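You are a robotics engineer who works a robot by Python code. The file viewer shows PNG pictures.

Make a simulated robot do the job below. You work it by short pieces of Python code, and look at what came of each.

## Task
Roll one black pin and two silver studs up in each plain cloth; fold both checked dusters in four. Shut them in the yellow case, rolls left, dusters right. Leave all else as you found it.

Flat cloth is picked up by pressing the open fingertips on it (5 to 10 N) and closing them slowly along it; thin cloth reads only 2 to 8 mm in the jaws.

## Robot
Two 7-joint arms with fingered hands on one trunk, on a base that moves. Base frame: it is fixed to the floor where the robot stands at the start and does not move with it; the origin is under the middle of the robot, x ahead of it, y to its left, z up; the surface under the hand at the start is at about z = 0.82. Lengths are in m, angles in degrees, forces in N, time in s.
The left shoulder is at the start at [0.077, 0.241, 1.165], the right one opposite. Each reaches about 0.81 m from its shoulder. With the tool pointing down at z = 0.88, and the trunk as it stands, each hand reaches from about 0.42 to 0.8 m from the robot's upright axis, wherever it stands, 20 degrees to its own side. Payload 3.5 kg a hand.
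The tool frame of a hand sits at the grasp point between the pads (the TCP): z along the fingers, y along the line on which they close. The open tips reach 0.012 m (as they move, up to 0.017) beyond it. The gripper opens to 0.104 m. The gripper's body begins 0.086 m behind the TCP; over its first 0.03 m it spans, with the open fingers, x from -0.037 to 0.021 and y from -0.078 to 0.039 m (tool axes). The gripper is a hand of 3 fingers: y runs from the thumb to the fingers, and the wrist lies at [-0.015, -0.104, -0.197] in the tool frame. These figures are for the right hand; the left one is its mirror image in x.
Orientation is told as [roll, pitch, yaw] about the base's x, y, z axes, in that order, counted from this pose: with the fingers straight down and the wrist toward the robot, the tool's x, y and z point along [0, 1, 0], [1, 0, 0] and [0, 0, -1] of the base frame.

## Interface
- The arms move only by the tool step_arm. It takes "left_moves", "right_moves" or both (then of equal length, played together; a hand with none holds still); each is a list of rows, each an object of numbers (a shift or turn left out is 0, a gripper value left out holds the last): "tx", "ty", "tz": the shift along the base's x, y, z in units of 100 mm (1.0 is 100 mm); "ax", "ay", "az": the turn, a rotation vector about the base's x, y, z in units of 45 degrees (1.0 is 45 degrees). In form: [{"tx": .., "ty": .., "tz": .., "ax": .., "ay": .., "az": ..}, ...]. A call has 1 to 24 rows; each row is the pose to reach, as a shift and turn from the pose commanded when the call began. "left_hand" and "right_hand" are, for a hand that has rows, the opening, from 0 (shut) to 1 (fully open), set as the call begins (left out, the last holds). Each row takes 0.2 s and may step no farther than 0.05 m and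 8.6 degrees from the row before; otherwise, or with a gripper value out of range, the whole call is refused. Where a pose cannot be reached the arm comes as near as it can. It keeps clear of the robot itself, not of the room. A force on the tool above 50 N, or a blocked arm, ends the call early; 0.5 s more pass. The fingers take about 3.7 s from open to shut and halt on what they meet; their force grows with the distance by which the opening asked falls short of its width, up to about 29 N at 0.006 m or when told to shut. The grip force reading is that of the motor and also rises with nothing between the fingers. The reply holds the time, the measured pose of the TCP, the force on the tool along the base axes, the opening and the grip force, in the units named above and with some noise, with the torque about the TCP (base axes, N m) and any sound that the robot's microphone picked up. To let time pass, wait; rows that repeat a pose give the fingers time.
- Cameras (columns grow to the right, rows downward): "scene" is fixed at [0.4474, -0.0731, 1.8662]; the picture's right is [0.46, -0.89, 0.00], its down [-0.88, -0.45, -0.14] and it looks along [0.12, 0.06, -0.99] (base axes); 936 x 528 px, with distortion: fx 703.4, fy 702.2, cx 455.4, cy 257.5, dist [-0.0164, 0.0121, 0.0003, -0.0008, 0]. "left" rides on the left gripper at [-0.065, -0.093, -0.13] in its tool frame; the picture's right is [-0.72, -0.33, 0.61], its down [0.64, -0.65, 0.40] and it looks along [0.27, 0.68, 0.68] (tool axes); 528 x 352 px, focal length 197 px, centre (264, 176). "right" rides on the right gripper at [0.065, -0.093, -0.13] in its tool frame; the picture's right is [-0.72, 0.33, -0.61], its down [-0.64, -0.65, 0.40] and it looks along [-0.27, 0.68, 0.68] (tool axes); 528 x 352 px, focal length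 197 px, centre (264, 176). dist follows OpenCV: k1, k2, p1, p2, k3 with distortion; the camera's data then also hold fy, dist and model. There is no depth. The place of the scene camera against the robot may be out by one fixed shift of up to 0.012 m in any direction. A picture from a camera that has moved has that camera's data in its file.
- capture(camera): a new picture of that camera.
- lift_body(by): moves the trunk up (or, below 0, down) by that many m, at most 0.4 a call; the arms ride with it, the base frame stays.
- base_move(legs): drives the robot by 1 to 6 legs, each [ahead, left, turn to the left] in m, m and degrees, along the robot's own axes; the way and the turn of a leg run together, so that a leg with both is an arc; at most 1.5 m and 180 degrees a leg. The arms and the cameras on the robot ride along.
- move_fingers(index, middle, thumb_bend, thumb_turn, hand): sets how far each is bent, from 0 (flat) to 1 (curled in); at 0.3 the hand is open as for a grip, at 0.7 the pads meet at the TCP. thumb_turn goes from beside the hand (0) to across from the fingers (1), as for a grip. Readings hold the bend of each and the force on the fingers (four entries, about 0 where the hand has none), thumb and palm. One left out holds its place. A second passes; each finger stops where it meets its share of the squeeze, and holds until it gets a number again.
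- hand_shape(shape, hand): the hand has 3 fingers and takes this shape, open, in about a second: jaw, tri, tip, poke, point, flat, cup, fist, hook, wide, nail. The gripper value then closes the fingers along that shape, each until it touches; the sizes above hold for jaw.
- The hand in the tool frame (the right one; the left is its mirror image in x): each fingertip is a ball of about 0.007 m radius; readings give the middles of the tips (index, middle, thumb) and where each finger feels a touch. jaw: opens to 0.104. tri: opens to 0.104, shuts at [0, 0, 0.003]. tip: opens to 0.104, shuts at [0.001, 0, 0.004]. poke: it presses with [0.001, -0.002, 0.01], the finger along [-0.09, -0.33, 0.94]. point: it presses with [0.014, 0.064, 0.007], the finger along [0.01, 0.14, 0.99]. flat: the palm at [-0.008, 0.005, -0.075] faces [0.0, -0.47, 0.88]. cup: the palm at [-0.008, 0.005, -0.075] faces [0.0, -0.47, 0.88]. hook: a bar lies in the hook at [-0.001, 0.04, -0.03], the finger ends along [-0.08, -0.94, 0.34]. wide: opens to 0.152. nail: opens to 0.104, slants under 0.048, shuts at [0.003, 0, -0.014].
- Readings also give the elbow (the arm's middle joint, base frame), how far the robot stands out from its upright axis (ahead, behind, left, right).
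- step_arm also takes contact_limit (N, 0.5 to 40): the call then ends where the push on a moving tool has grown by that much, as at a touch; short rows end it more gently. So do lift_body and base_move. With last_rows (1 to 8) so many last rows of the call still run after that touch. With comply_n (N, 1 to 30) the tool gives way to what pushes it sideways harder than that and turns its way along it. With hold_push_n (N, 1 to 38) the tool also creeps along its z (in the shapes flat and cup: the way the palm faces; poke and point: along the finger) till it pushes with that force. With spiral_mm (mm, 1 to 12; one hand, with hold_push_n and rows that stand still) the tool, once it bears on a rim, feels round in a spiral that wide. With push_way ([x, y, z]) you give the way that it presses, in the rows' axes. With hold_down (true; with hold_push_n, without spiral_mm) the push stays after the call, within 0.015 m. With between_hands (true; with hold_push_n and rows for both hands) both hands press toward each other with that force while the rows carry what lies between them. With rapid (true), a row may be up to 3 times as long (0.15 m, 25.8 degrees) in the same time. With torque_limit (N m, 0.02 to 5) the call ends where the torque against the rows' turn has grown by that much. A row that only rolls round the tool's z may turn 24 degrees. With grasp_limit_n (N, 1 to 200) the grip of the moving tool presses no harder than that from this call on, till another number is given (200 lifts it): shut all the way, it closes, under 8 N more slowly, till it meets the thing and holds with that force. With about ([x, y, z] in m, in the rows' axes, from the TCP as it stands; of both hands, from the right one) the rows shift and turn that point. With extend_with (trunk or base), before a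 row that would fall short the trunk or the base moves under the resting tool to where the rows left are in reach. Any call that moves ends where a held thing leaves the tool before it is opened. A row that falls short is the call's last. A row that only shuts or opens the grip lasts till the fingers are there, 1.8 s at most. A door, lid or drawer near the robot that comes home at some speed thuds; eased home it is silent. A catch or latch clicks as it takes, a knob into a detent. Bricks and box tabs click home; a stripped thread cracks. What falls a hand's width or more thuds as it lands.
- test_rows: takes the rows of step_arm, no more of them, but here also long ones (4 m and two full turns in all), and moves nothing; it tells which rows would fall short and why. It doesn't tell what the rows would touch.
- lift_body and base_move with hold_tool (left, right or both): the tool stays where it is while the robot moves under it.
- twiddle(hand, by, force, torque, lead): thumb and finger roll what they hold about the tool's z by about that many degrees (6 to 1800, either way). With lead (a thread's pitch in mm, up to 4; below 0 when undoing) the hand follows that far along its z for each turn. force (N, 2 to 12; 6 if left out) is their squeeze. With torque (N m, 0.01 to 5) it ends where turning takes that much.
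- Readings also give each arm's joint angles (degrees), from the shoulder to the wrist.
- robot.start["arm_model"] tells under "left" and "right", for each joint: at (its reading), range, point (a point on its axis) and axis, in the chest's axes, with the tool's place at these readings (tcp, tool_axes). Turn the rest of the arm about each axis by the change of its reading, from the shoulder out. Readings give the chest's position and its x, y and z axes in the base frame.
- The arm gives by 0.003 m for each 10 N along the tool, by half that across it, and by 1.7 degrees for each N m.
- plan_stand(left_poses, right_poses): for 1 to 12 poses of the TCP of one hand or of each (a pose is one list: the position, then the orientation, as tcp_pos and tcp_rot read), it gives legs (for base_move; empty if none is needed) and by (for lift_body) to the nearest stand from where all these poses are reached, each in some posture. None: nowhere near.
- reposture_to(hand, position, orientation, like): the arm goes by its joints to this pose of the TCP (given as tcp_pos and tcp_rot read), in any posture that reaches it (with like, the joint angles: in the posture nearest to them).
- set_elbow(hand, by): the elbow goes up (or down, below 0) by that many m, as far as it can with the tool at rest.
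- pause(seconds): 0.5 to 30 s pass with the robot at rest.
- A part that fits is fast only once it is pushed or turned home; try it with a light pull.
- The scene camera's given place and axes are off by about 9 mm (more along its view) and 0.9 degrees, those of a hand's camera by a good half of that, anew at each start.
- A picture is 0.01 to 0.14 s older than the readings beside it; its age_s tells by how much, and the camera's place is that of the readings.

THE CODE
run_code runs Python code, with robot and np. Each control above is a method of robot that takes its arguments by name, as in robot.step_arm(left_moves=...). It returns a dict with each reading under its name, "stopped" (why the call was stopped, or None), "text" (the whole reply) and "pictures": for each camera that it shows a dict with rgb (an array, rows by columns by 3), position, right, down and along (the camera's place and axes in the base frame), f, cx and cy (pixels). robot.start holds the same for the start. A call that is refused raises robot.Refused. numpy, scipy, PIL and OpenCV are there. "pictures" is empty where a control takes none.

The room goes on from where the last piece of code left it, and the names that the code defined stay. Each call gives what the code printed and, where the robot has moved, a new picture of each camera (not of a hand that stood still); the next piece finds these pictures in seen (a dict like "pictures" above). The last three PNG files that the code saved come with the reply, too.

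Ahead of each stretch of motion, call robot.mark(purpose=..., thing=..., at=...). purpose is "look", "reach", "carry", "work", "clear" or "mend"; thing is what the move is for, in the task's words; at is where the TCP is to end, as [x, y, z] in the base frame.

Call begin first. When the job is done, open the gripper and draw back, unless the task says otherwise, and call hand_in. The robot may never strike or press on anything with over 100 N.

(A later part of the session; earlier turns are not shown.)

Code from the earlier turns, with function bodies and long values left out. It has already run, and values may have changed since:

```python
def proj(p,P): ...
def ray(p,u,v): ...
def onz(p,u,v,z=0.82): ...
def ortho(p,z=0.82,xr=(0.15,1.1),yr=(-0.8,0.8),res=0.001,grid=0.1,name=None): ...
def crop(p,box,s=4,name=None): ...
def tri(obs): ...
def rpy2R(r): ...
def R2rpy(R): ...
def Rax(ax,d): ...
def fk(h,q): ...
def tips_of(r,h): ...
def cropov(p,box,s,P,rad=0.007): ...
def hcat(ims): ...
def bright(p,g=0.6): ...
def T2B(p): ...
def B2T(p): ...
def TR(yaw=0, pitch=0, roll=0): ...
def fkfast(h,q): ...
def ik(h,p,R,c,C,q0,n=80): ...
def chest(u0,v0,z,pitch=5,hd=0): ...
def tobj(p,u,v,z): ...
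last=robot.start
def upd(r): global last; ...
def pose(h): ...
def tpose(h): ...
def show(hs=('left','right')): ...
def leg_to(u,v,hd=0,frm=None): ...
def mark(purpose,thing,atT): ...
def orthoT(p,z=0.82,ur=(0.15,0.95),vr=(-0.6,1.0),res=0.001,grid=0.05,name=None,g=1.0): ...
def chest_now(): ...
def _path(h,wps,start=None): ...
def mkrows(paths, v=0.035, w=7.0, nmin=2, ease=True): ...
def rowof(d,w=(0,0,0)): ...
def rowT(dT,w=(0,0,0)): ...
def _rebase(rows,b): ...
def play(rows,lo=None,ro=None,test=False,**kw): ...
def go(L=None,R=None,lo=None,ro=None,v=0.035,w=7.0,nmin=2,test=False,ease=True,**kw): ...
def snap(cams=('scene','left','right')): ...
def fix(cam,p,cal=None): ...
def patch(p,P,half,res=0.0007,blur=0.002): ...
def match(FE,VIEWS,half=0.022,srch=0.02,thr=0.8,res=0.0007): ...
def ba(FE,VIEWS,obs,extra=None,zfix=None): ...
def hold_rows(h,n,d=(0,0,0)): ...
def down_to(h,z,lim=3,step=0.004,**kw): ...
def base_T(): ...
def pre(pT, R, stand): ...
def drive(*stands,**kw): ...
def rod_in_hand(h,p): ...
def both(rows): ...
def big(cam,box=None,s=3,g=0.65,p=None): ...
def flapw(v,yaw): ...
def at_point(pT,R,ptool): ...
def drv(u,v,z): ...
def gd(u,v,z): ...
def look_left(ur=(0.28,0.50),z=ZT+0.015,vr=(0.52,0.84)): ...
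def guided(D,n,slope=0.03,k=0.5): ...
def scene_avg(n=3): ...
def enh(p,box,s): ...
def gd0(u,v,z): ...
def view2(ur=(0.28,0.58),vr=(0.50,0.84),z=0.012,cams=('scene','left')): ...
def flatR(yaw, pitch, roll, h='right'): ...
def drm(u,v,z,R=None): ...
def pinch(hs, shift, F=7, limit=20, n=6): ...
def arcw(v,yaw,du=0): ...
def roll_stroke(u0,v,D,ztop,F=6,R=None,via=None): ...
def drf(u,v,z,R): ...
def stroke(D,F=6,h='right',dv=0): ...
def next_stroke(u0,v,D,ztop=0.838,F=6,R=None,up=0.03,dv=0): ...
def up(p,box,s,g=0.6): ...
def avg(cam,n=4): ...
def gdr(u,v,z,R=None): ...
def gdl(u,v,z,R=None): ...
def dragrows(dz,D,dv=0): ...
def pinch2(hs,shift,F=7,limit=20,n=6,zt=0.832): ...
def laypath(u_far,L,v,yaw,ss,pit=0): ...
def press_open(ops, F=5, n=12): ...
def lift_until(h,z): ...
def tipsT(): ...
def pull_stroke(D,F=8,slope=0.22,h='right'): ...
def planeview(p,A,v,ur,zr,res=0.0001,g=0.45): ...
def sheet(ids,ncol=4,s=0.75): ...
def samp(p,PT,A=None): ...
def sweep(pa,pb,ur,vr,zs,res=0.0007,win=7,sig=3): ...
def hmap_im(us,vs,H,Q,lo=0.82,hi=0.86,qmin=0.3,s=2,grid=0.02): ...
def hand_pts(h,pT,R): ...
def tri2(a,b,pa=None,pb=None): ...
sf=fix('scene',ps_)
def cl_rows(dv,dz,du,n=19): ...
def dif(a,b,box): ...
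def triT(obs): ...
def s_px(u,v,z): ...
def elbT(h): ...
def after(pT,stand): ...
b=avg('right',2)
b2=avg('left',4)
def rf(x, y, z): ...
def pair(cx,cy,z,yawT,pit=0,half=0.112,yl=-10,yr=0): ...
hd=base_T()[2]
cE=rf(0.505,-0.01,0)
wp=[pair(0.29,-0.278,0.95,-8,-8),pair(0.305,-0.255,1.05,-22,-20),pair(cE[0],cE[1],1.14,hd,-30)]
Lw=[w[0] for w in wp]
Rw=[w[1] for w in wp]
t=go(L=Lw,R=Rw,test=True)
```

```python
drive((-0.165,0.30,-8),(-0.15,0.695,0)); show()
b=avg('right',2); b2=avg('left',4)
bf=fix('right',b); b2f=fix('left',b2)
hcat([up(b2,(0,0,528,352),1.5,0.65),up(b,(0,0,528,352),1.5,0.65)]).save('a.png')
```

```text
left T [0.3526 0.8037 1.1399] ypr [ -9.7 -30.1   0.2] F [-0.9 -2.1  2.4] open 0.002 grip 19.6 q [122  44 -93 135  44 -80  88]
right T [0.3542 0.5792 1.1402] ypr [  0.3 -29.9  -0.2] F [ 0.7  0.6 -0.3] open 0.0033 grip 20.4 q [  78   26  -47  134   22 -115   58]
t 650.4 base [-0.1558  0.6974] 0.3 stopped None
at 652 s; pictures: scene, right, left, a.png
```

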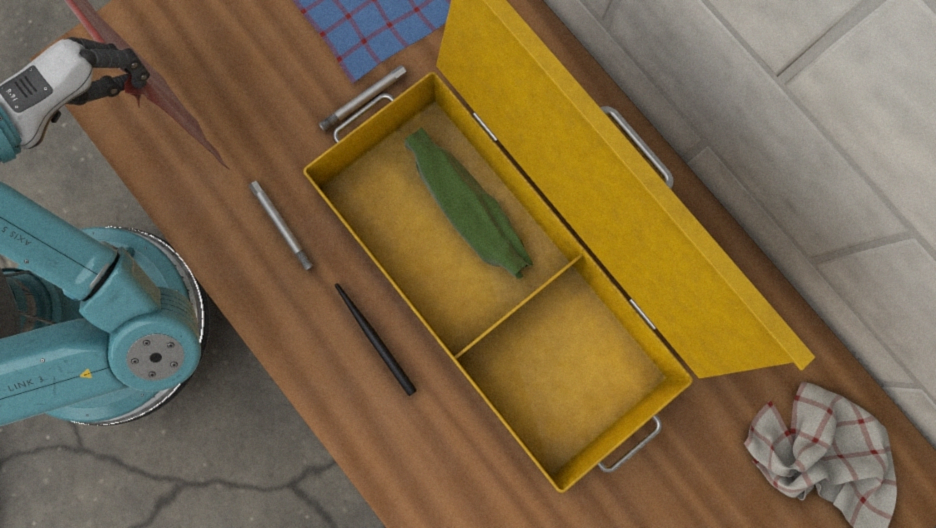

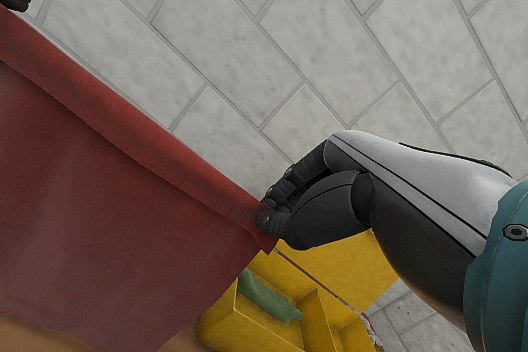

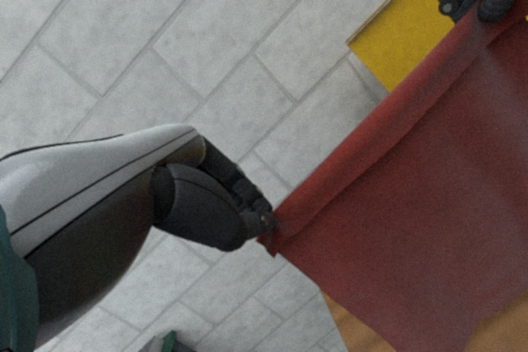

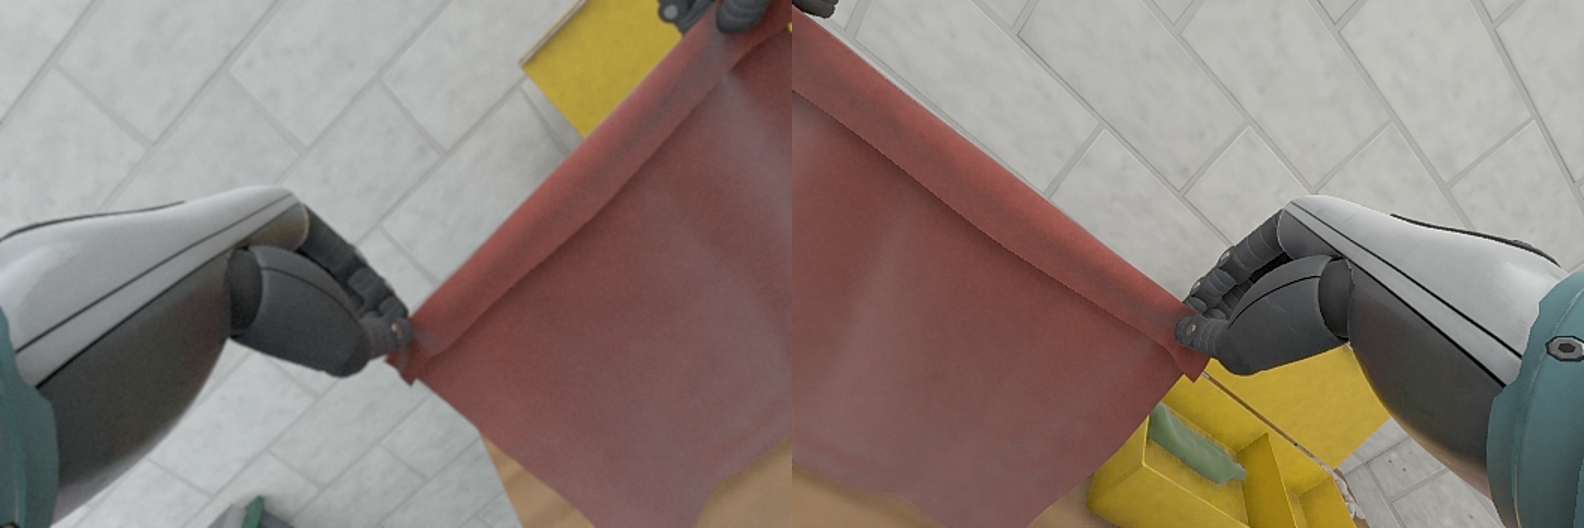

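```python
vc=0.694
def P2(u,z,pit,half=0.112): return pair(u,vc,z,0,pit,half)
w1=[P2(0.47,1.138,-33),P2(0.572,1.118,-35)]
w2=[P2(0.566,1.098,-34),P2(0.535,1.066,-30),P2(0.48,1.016,-24),P2(0.42,0.964,-16),P2(0.36,0.915,-7),P2(0.305,0.875,3),P2(0.281,0.862,9),P2(0.284,0.842,8,0.111)]
go(L=[w[0] for w in w1+w2],R=[w[1] for w in w1+w2],test=True)
go(L=[w[0] for w in w1],R=[w[1] for w in w1],v=0.022); show()
go(L=[w[0] for w in w2],R=[w[1] for w in w2],v=0.02); show()
b=avg('right',2); b2=avg('left',4)
hcat([up(b2,(180,0,528,352),2.2,0.65),up(b,(0,0,348,352),2.2,0.65)]).save('a.png')
```

```text
20 rows: every row is in reach
left fingertips at the last pose, as now bent (base frame): [[0.589, 0.616, 0.837], [0.591, 0.63, 0.841], [0.58, 0.625, 0.841]]
right fingertips at the last pose, as now bent (base frame): [[0.503, 0.42, 0.837], [0.494, 0.407, 0.84], [0.49, 0.421, 0.841]]
left T [0.5722 0.8059 1.1178] ypr [-10.3 -34.8   0.2] F [-1.6 -1.   1.9] open 0.002 grip 19.8 q [110  30 -96  85  35 -47  72]
right T [0.5721 0.5821 1.1182] ypr [  0.3 -34.9  -0.2] F [ 0.2  0.4 -0.5] open 0.0033 grip 20.0 q [ 81  19 -51  86  13 -71  49]
t 654.8 base [-0.1558  0.6978] 0.3 stopped None
left T [0.2841 0.8045 0.8426] ypr [-9.8  8.   0.2] F [-0.2  0.   1.2] open 0.0018 grip 20.0 q [  94   37 -109  123   44  -71   88]
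right T [0.284  0.583  0.8419] ypr [-0.4  7.8 -0.1] F [ 0.   0.2 -0.4] open 0.0032 grip 20.1 q [  47   31  -56  124   24 -101   64]
t 660.9 base [-0.1558  0.6978] 0.3 stopped None
at 661 s; pictures: scene, right, left, a.png
```

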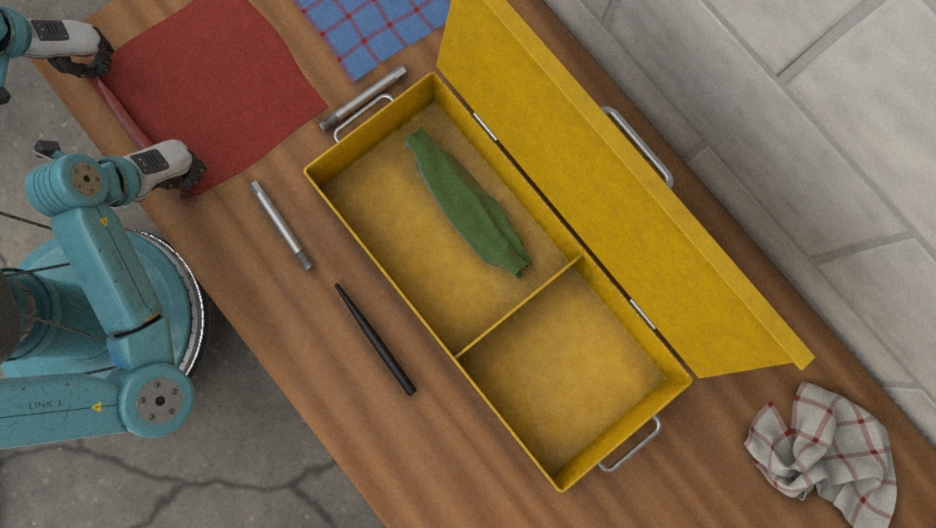

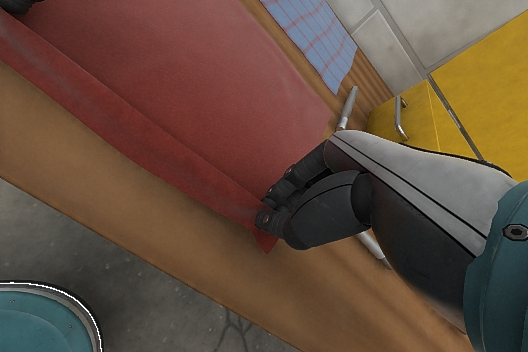

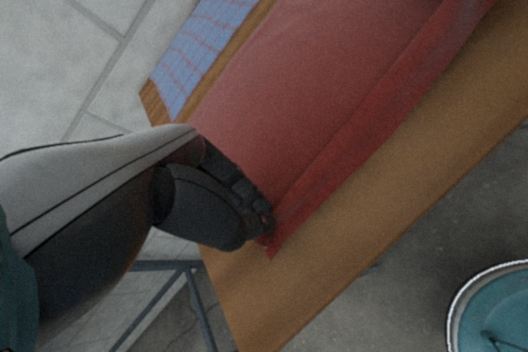

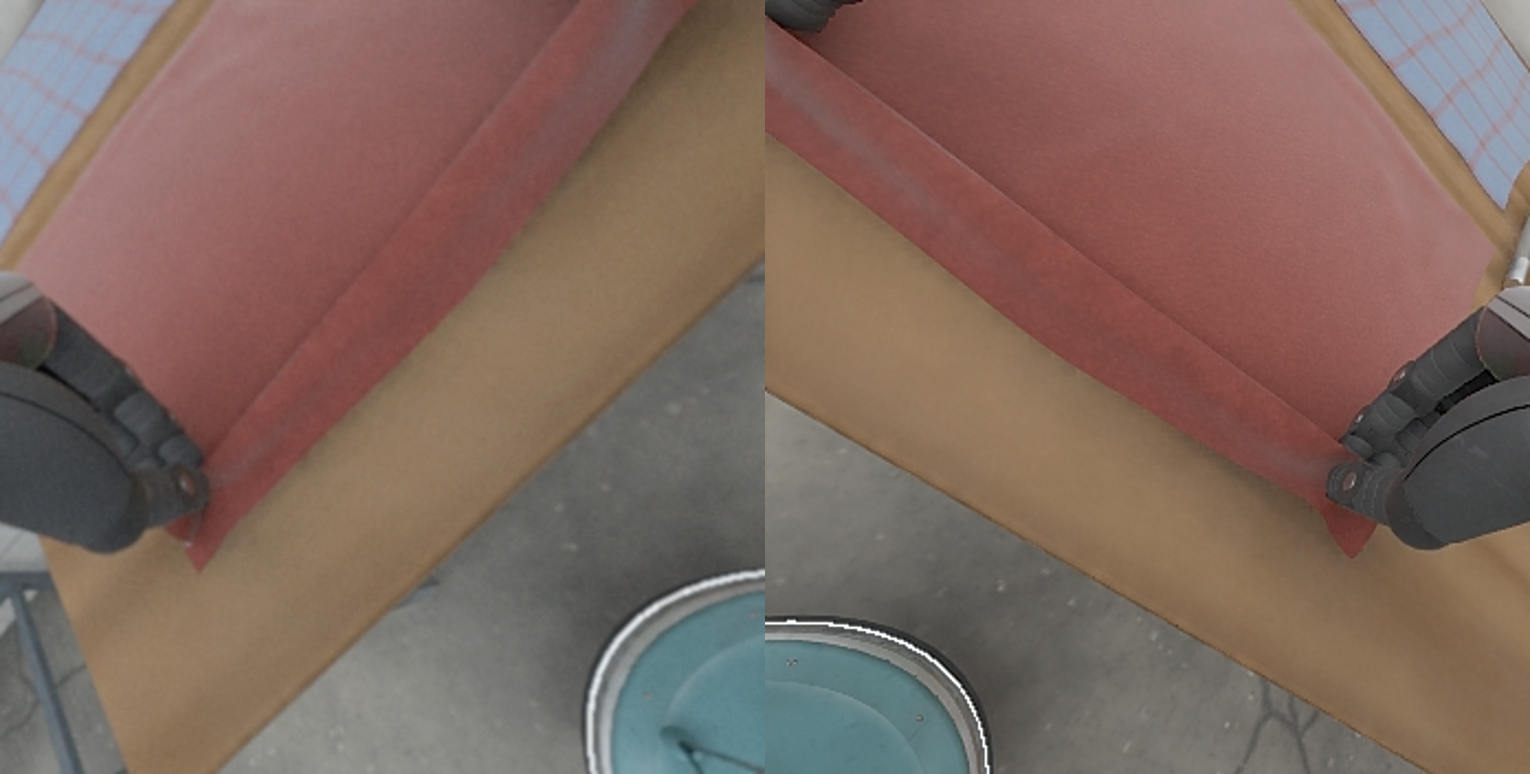

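```python
b=avg('right',4); s_=avg('scene',8)
hcat([orthoT(fix('scene',s_),z=0.8225,ur=(0.22,0.62),vr=(0.50,0.88),res=0.0005,grid=0.02,g=0.6),orthoT(fix('right',b),z=0.8225,ur=(0.22,0.62),vr=(0.50,0.88),res=0.0005,grid=0.02,g=0.6)]).save('a.png')
up(b,(180,0,380,170),6,0.6).save('b.png')
```

```text
at 661 s; pictures: a.png, b.png
```

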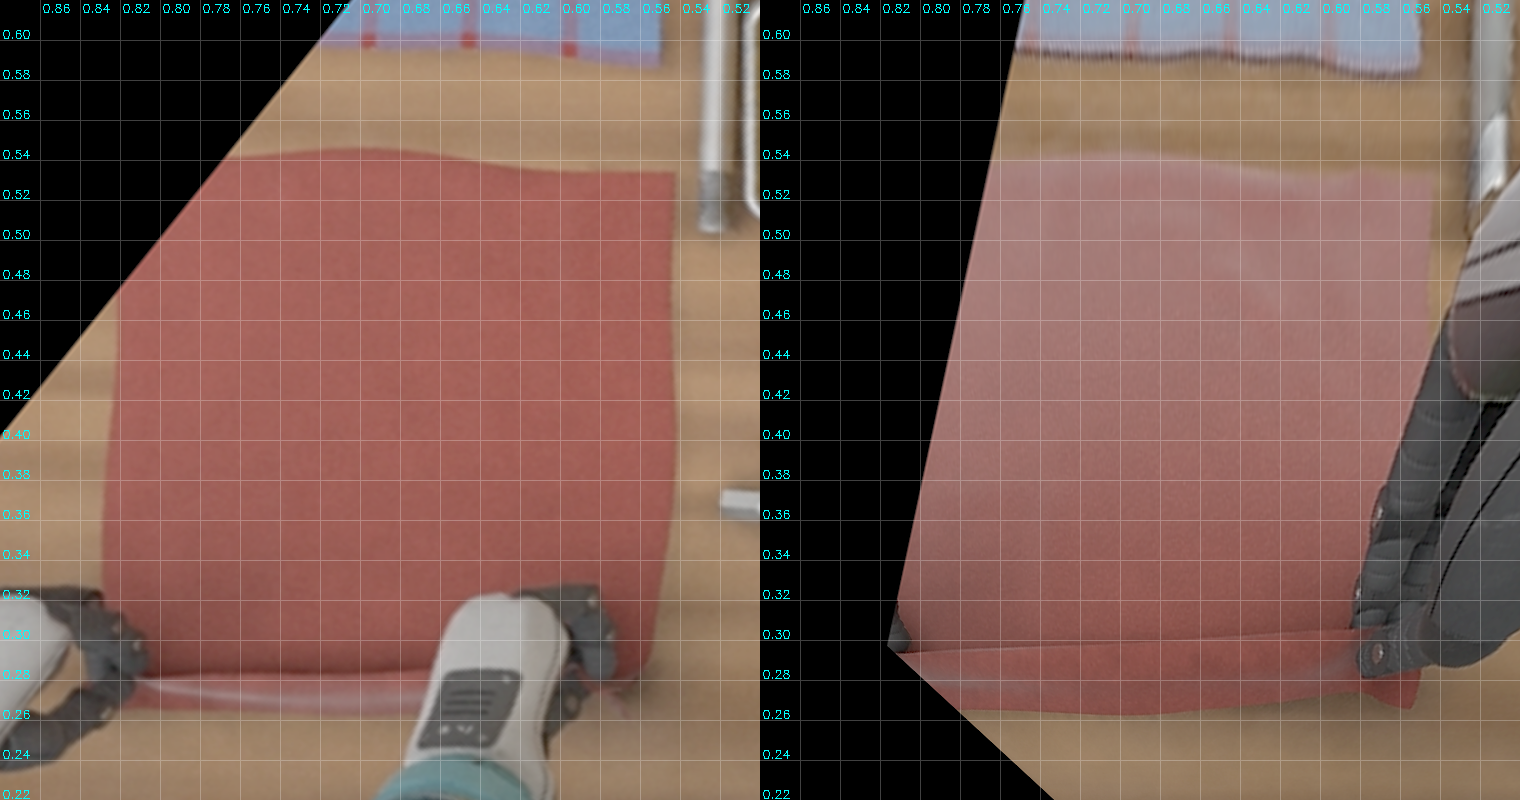

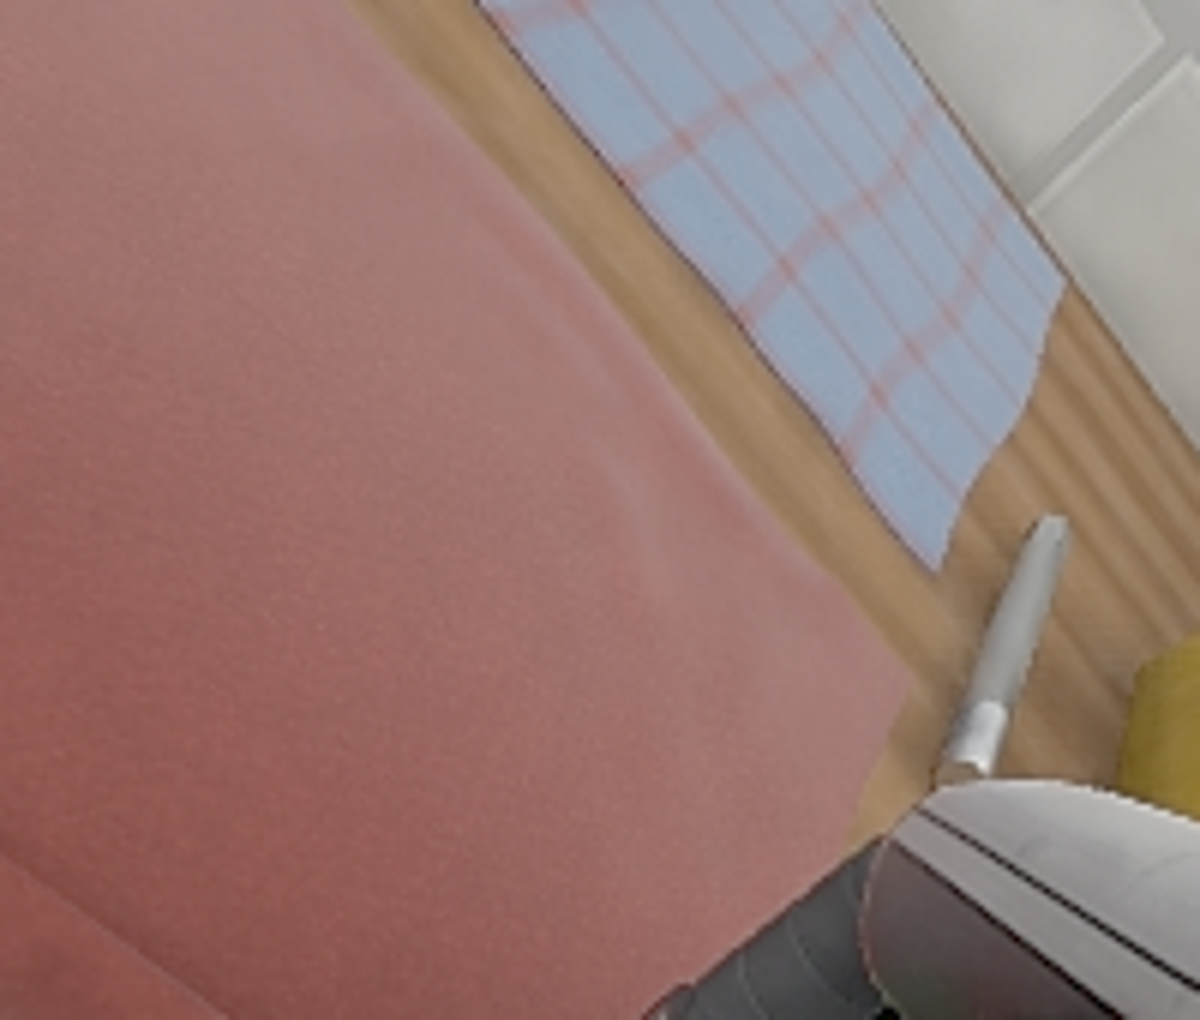

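```python
mark('clear','red cloth',(0.28,0.69,0.87))
rows=[rowT(x) for x in ((-0.005,0,-0.003),(-0.010,0,-0.005),(-0.012,0,-0.005),(-0.012,0,-0.005),(-0.012,0,-0.003),(-0.012,0,0.004),(-0.011,0,0.016),(-0.008,0,0.03),(-0.004,0,0.04))]
play(both(rows),lo=0.03,ro=0.026); show()
b=avg('right',3); s_=avg('scene',8)
hcat([orthoT(fix('scene',s_),z=0.8225,ur=(0.21,0.68),vr=(0.42,0.88),res=0.0006,grid=0.02,g=0.6),orthoT(fix('right',b),z=0.8225,ur=(0.21,0.68),vr=(0.42,0.88),res=0.0006,grid=0.02,g=0.6)]).save('a.png')
st=(-0.055,0.50,-12)
for pl,pr in (((0.568,0.535,0.90,-18),(0.365,0.433,0.88)),((0.568,0.522,0.838,-18),(0.365,0.433,0.8325)),((0.568,0.542,0.8325,0),(0.365,0.433,0.8325))):
    go(L=[pre(pl[:3],TR(-90,pl[3]),st)],R=[pre(pr,TR(-4,0),st)],test=True)
```

```text
left T [0.2799 0.8042 0.8824] ypr [-9.8  8.   0.1] F [0.3 0.  1.3] open 0.0297 grip 0.0 q [  98   38 -106  126   50  -74   87]
right T [0.28   0.583  0.8819] ypr [-0.4  7.9 -0.1] F [-0.2  0.5 -0.8] open 0.0262 grip 0.1 q [  51   30  -54  127   29 -108   65]
t 663.1 base [-0.1558  0.6978] 0.3 stopped None
12 rows: every row is in reach
left fingertips at the last pose, as now bent (base frame): [[0.745, 0.592, 0.903], [0.762, 0.589, 0.903], [0.759, 0.633, 0.89]]
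right fingertips at the last pose, as now bent (base frame): [[0.557, 0.553, 0.876], [0.552, 0.536, 0.876], [0.516, 0.558, 0.877]]
12 rows: every row is in reach
left fingertips at the last pose, as now bent (base frame): [[0.743, 0.579, 0.841], [0.759, 0.576, 0.841], [0.757, 0.621, 0.828]]
right fingertips at the last pose, as now bent (base frame): [[0.557, 0.553, 0.828], [0.552, 0.536, 0.828], [0.516, 0.558, 0.829]]
12 rows: every row is in reach
left fingertips at the last pose, as now bent (base frame): [[0.747, 0.599, 0.828], [0.763, 0.596, 0.828], [0.761, 0.642, 0.829]]
right fingertips at the last pose, as now bent (base frame): [[0.557, 0.553, 0.828], [0.552, 0.536, 0.828], [0.516, 0.558, 0.829]]
at 663 s; pictures: scene, right, left, a.png
```

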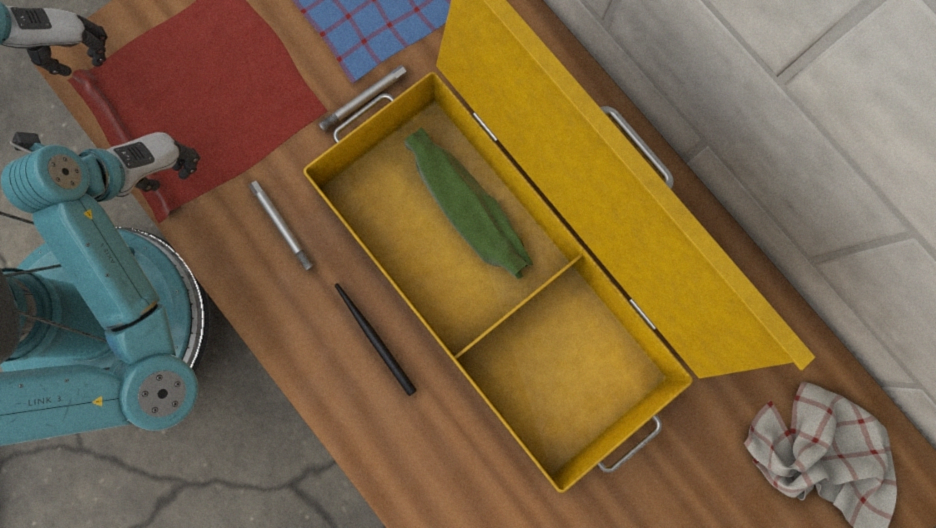

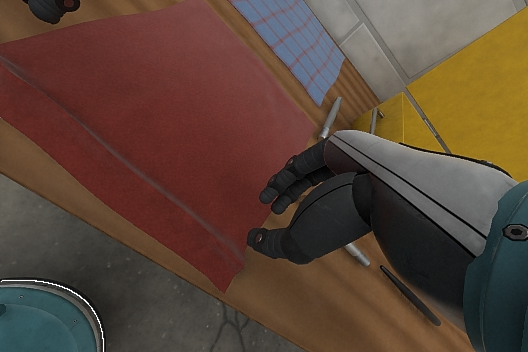

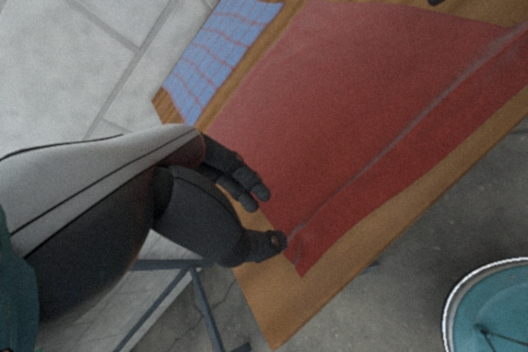

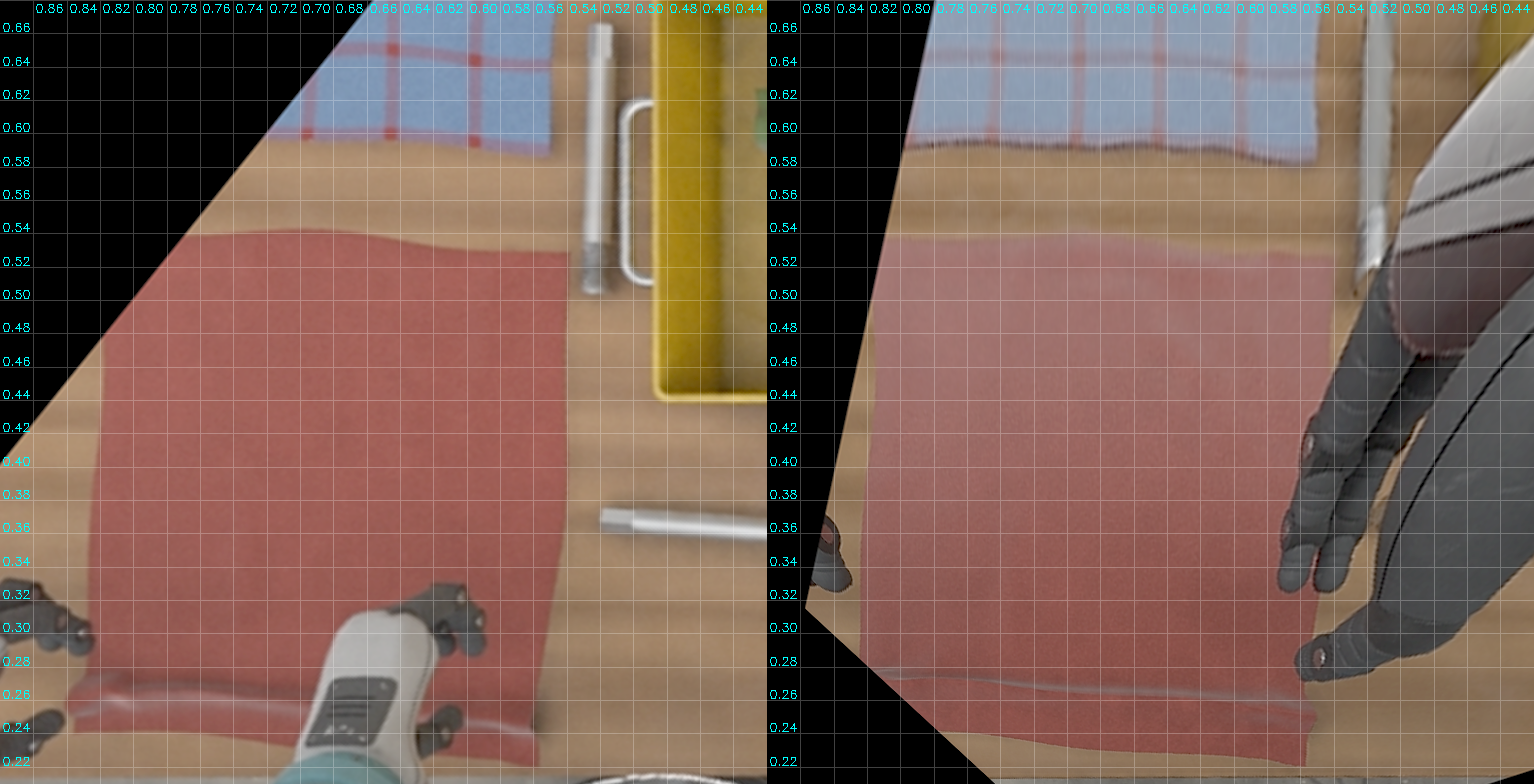

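```python
mark('reach','two silver studs',(0.57,0.525,0.838))
pl_=pre((0.568,0.555,0.925),TR(-90,-18),st); pr_=pre((0.345,0.433,0.895),TR(-4,0),st)
print(pl_[0],pr_[0])
go(L=[pl_],R=[pr_],test=True)
go(L=[pl_],R=[pr_],lo=0.030,ro=0.026,w=8); show()
drive(st); show()
b=avg('right',3); b2=avg('left',8)
hcat([orthoT(fix('left',b2),z=0.828,ur=(0.46,0.70),vr=(0.44,0.62),res=0.0003,grid=0.02,g=0.6),orthoT(fix('right',b),z=0.828,ur=(0.26,0.50),vr=(0.30,0.56),res=0.0003,grid=0.02,g=0.6)]).save('a.png')
```

```text
[0.4412 0.8843 0.925 ] [0.2493 0.7176 0.895 ]
12 rows: every row is in reach
left fingertips at the last pose, as now bent (base frame): [[0.749, 0.612, 0.928], [0.766, 0.609, 0.928], [0.763, 0.653, 0.915]]
right fingertips at the last pose, as now bent (base frame): [[0.537, 0.557, 0.891], [0.533, 0.54, 0.891], [0.496, 0.562, 0.892]]
left T [0.441  0.8842 0.9252] ypr [-77.5 -18.4  -0.1] F [ 0.1 -0.6  1.9] open 0.0297 grip 0.1 q [ 86  43 -84  66 136 -58 -75]
right T [0.2492 0.7182 0.8949] ypr [8.2 0.2 0. ] F [ 0.  -0.3 -0.1] open 0.0262 grip 0.0 q [  60   10  -73  122   20 -111   74]
t 665.8 base [-0.1558  0.6978] 0.3 stopped None
left T [0.5669 0.5554 0.9246] ypr [-89.7 -18.3  -0.1] F [-0.  -0.4  1.4] open 0.0297 grip 0.0 q [ 86  43 -85  66 136 -57 -74]
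right T [0.3438 0.4333 0.895 ] ypr [-4.1  0.   0. ] F [-0.1  0.2 -0.3] open 0.0262 grip 0.0 q [  60   10  -73  122   19 -111   74]
t 668.1 base [-0.0516  0.4985] -12.0 stopped None
at 668 s; pictures: scene, right, left, a.png
```

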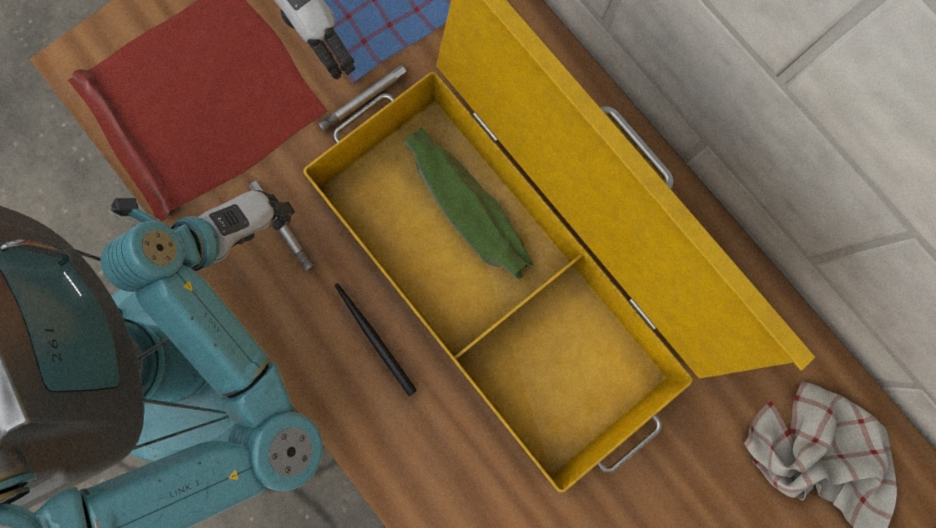

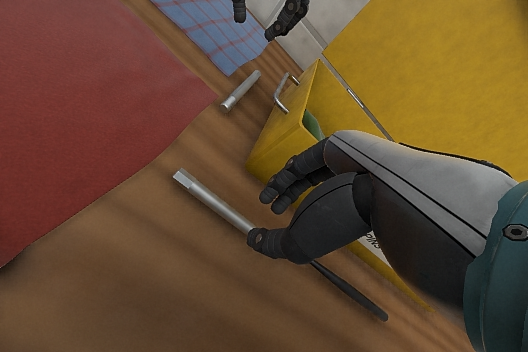

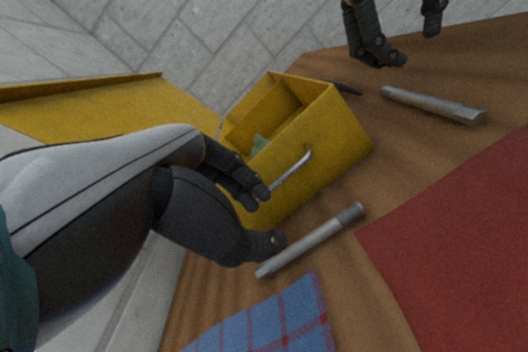

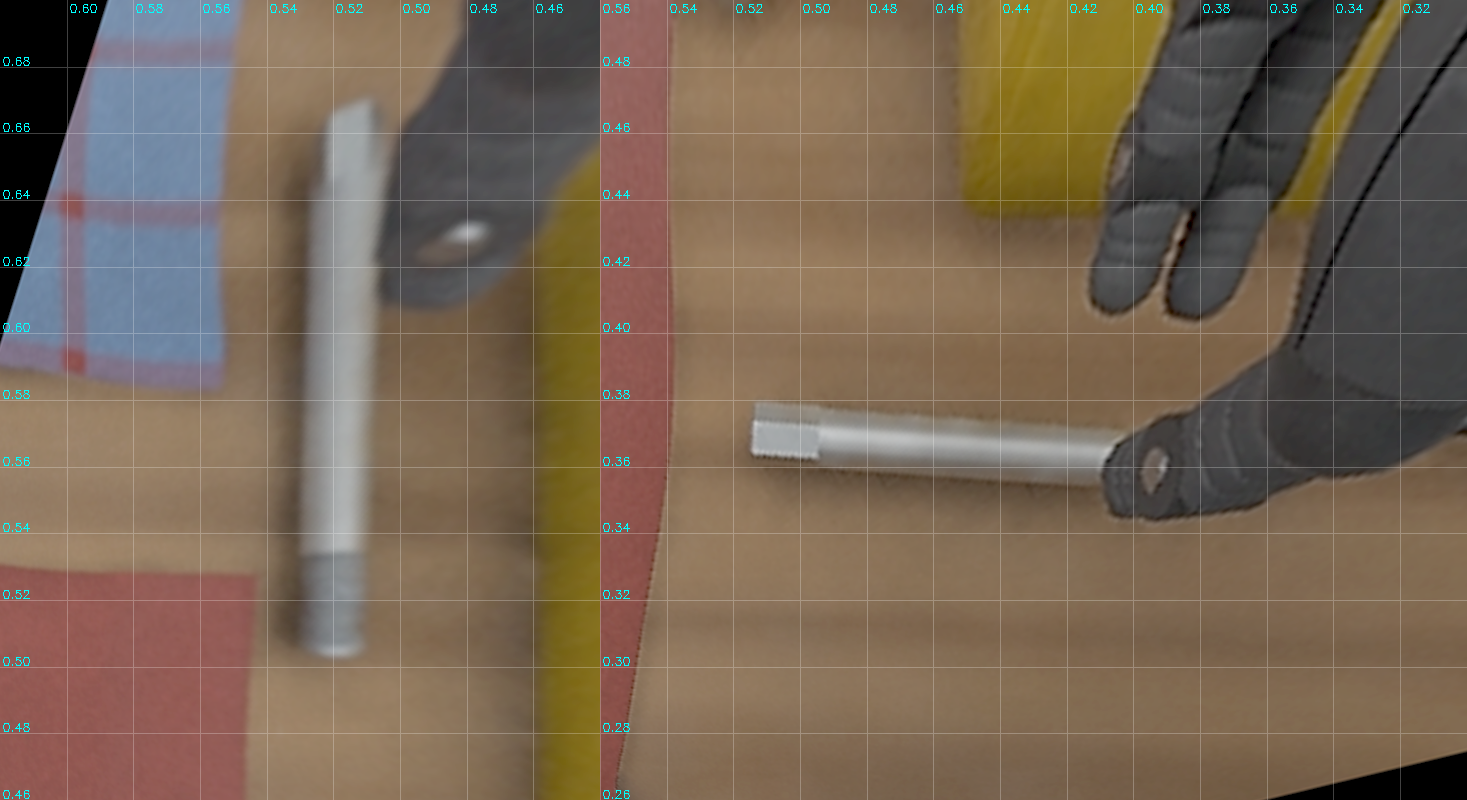

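```python
bf=fix('right',b); b2f=fix('left',b2)
print('near bend',triT([(bf,276.5,99),(b2f,310,153)]), triT([(bf,276.5,99),(b2f,310,153),(sf,*s_px(0.508,0.460,0.945))]))
print('far bend',triT([(bf,288,74),(sf,*s_px(0.595,0.459,0.945))]))
hcat([up(b2,(230,110,350,230),6,0.65),up(b,(220,30,340,150),6,0.65)]).save('a.png')
# finger back profile from the right camera's view of the left hand is not needed: use the scene picture of the right hand
orthoT(fix('scene',avg('scene',6)),z=0.94,ur=(0.28,0.42),vr=(0.38,0.50),res=0.0002,grid=0.01,g=0.6).save('b.png')
```

```text
near bend ([0.5086, 0.4738, 0.8956], [[-0.8, 0.3], [-0.8, -0.4]]) ([0.5096, 0.4757, 0.8965], [[-1.1, -1.5], [-1.5, 0.3], [-0.1, 2.1]])
far bend ([0.6031, 0.4764, 0.8953], [[-0.2, -0.6], [0.3, 0.7]])
at 668 s; pictures: a.png, b.png
```

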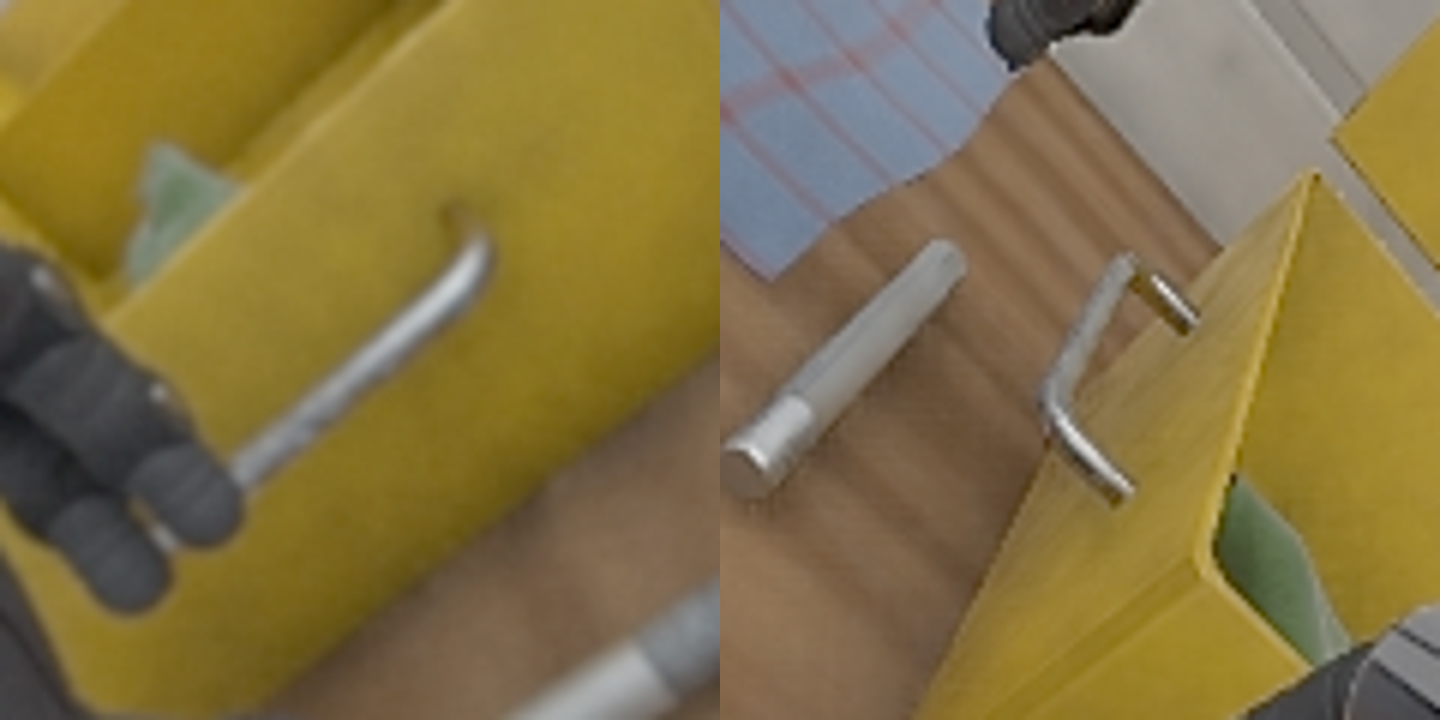

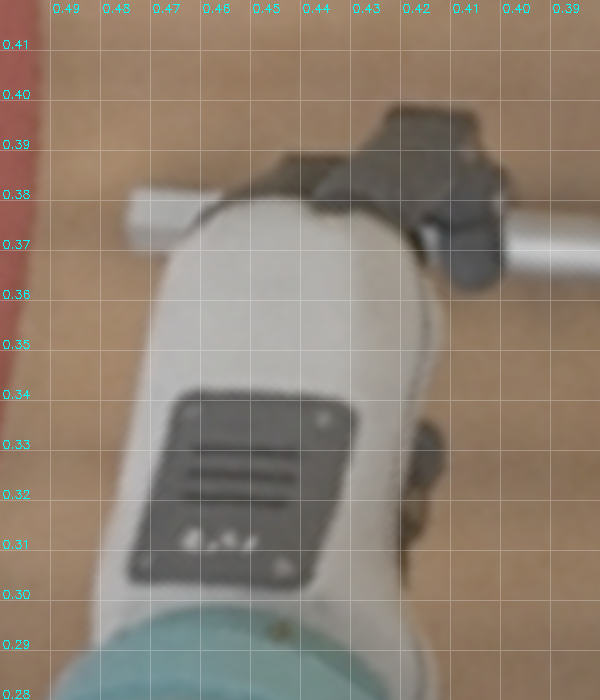

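```python
go(L=[((0.571,0.562,0.90),TR(-91,-5)),((0.571,0.559,0.885),TR(-91,0))],R=[((0.360,0.433,0.87),TR(-3.5,0)),((0.365,0.433,0.85),TR(-3.5,0))],lo=0.096,ro=0.026,nmin=12); show()
go(L=[((0.571,0.5575,0.85),TR(-91,0)),((0.571,0.557,0.8338),TR(-91,0))],R=[((0.365,0.433,0.839),TR(-3.5,0)),((0.365,0.433,0.8332),TR(-3.5,0))],v=0.009,contact_limit=6); show(); tipsT()
b=avg('right',2); b2=avg('left',4)
hcat([up(b2,(150,80,400,330),3,0.65),up(b,(130,0,380,300),2.5,0.65)]).save('a.png')
```

```text
left T [0.5712 0.5594 0.8845] ypr [-91.   -0.2  -0.1] F [ 0.2 -0.   1.6] open 0.0939 grip 0.1 q [ 92  36 -94  62 122 -60 -64]
right T [0.3652 0.4332 0.8499] ypr [-3.6 -0.1 -0. ] F [-0.   0.3  0.2] open 0.0262 grip 0.1 q [ 63  13 -81 115  20 -99  79]
t 670.8 base [-0.0516  0.4984] -12.0 stopped None
left T [0.5712 0.5564 0.8342] ypr [-91.    0.2   0.2] F [ 0.3 -0.3  1.6] open 0.0939 grip 0.0 q [ 87  33 -95  58 123 -56 -69]
right T [0.3647 0.4327 0.8331] ypr [-3.6 -0.1 -0. ] F [-0.1  0.2 -0.1] open 0.0262 grip 0.0 q [ 62  14 -82 114  18 -97  79]
t 673.6 base [-0.0516  0.4984] -12.0 stopped None
left [[0.5643, 0.5017, 0.83], [0.5724, 0.6125, 0.8325]] [0.1, 0.0, 0.0, 0.0, 0.0, 0.0]
right [[0.3854, 0.4374, 0.8283], [0.3434, 0.4338, 0.8306]] [0.1, 0.0, 0.1, 0.1, 0.0, 0.0]
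at 674 s; pictures: scene, right, left, a.png
```

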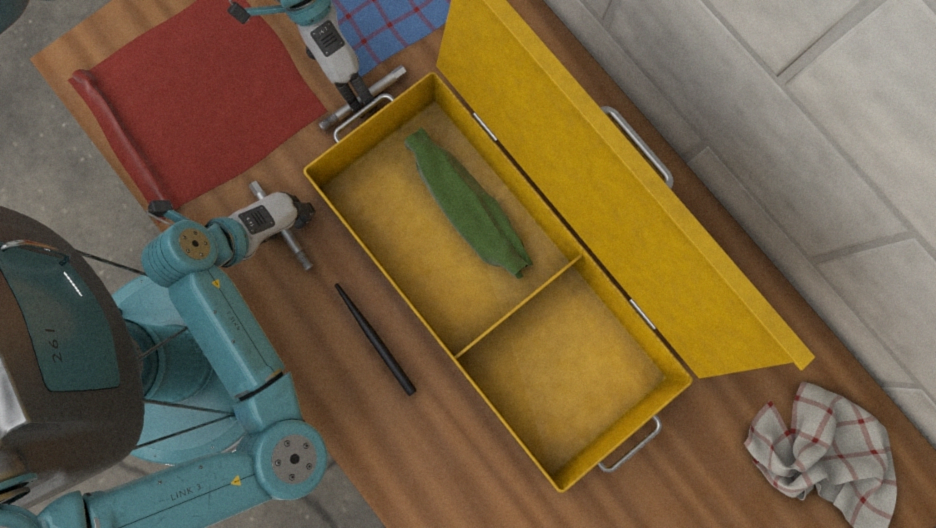

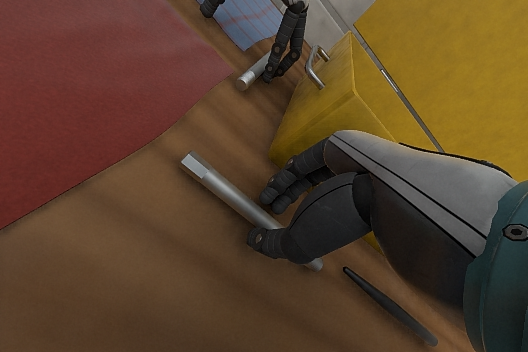

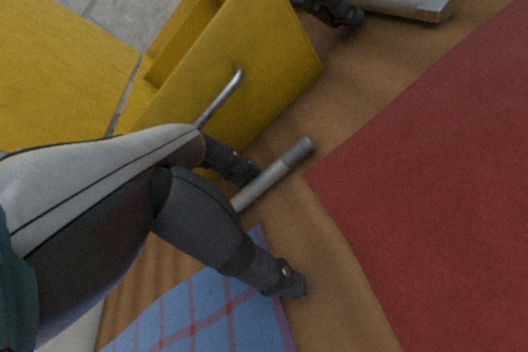

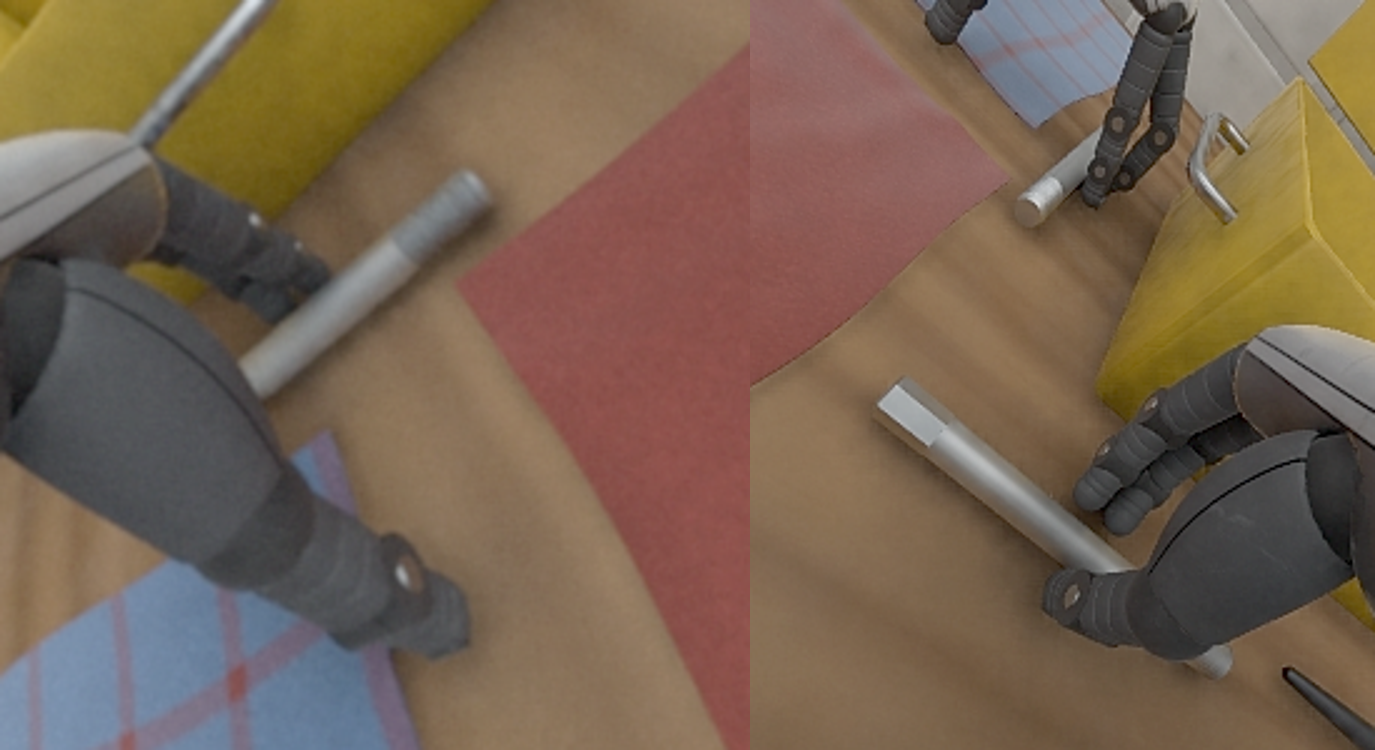

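```python
rl=[rowT((0,-0.019*np.clip((i-5)/7,0,1),-0.0012*np.clip((i-10)/3,0,1))) for i in range(19)]
play({'left':rl,'right':[rowT((0,0,-0.0006))]*19},lo=0,ro=0,grasp_limit_n=22); show(); tipsT(); print(last['left_bend'],last['right_bend'])
mark('carry','two silver studs',(0.42,0.69,0.835))
if min(last['left_grip_force'],last['right_grip_force'])>12:
    go(L=[((0.570,0.548,0.85),TR(-91,0)),((0.565,0.565,0.875),TR(-90,0))],R=[((0.364,0.433,0.85),TR(-3.5,0)),((0.36,0.44,0.875),TR(-3.5,0))],v=0.012,nmin=4); show()
b=avg('right',2); b2=avg('left',4)
hcat([up(b2,(150,80,400,330),3,0.65),up(b,(130,0,380,300),2.5,0.65)]).save('a.png')
```

```text
left T [0.5708 0.5376 0.8329] ypr [-91.    0.2   0.2] F [ 0.9 -0.6  1. ] open 0.0164 grip 22.2 q [ 87  30 -95  56 122 -55 -68]
right T [0.3647 0.4328 0.8329] ypr [-3.6 -0.1 -0. ] F [-0.2  0.2 -0.1] open 0.0091 grip 22.4 q [ 62  14 -82 114  18 -97  79]
t 682.7 base [-0.0516  0.4984] -12.0 stopped None
left [[0.5625, 0.5169, 0.8273], [0.5737, 0.5384, 0.832]] [17.0, 1.1, 0.0, 0.1, 18.2, 0.0]
right [[0.3747, 0.4378, 0.8293], [0.3496, 0.4338, 0.8302]] [13.0, 8.9, 0.0, 0.0, 22.1, 0.0]
[0.59, 0.52, 0.74, 1.0] [0.68, 0.67, 0.64, 1.0]
left T [0.5653 0.5652 0.8752] ypr [-90.3   0.   -0.2] F [ 0.1  0.1 -0.8] open 0.0161 grip 22.2 q [ 91  37 -95  65 122 -58 -63]
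right T [0.3606 0.4402 0.875 ] ypr [-3.1  0.  -0.1] F [ 0.2  0.2 -3.4] open 0.009 grip 21.4 q [  65   12  -79  117   23 -103   79]
t 684.4 base [-0.0516  0.4984] -12.0 stopped None
at 684 s; pictures: scene, right, left, a.png
```

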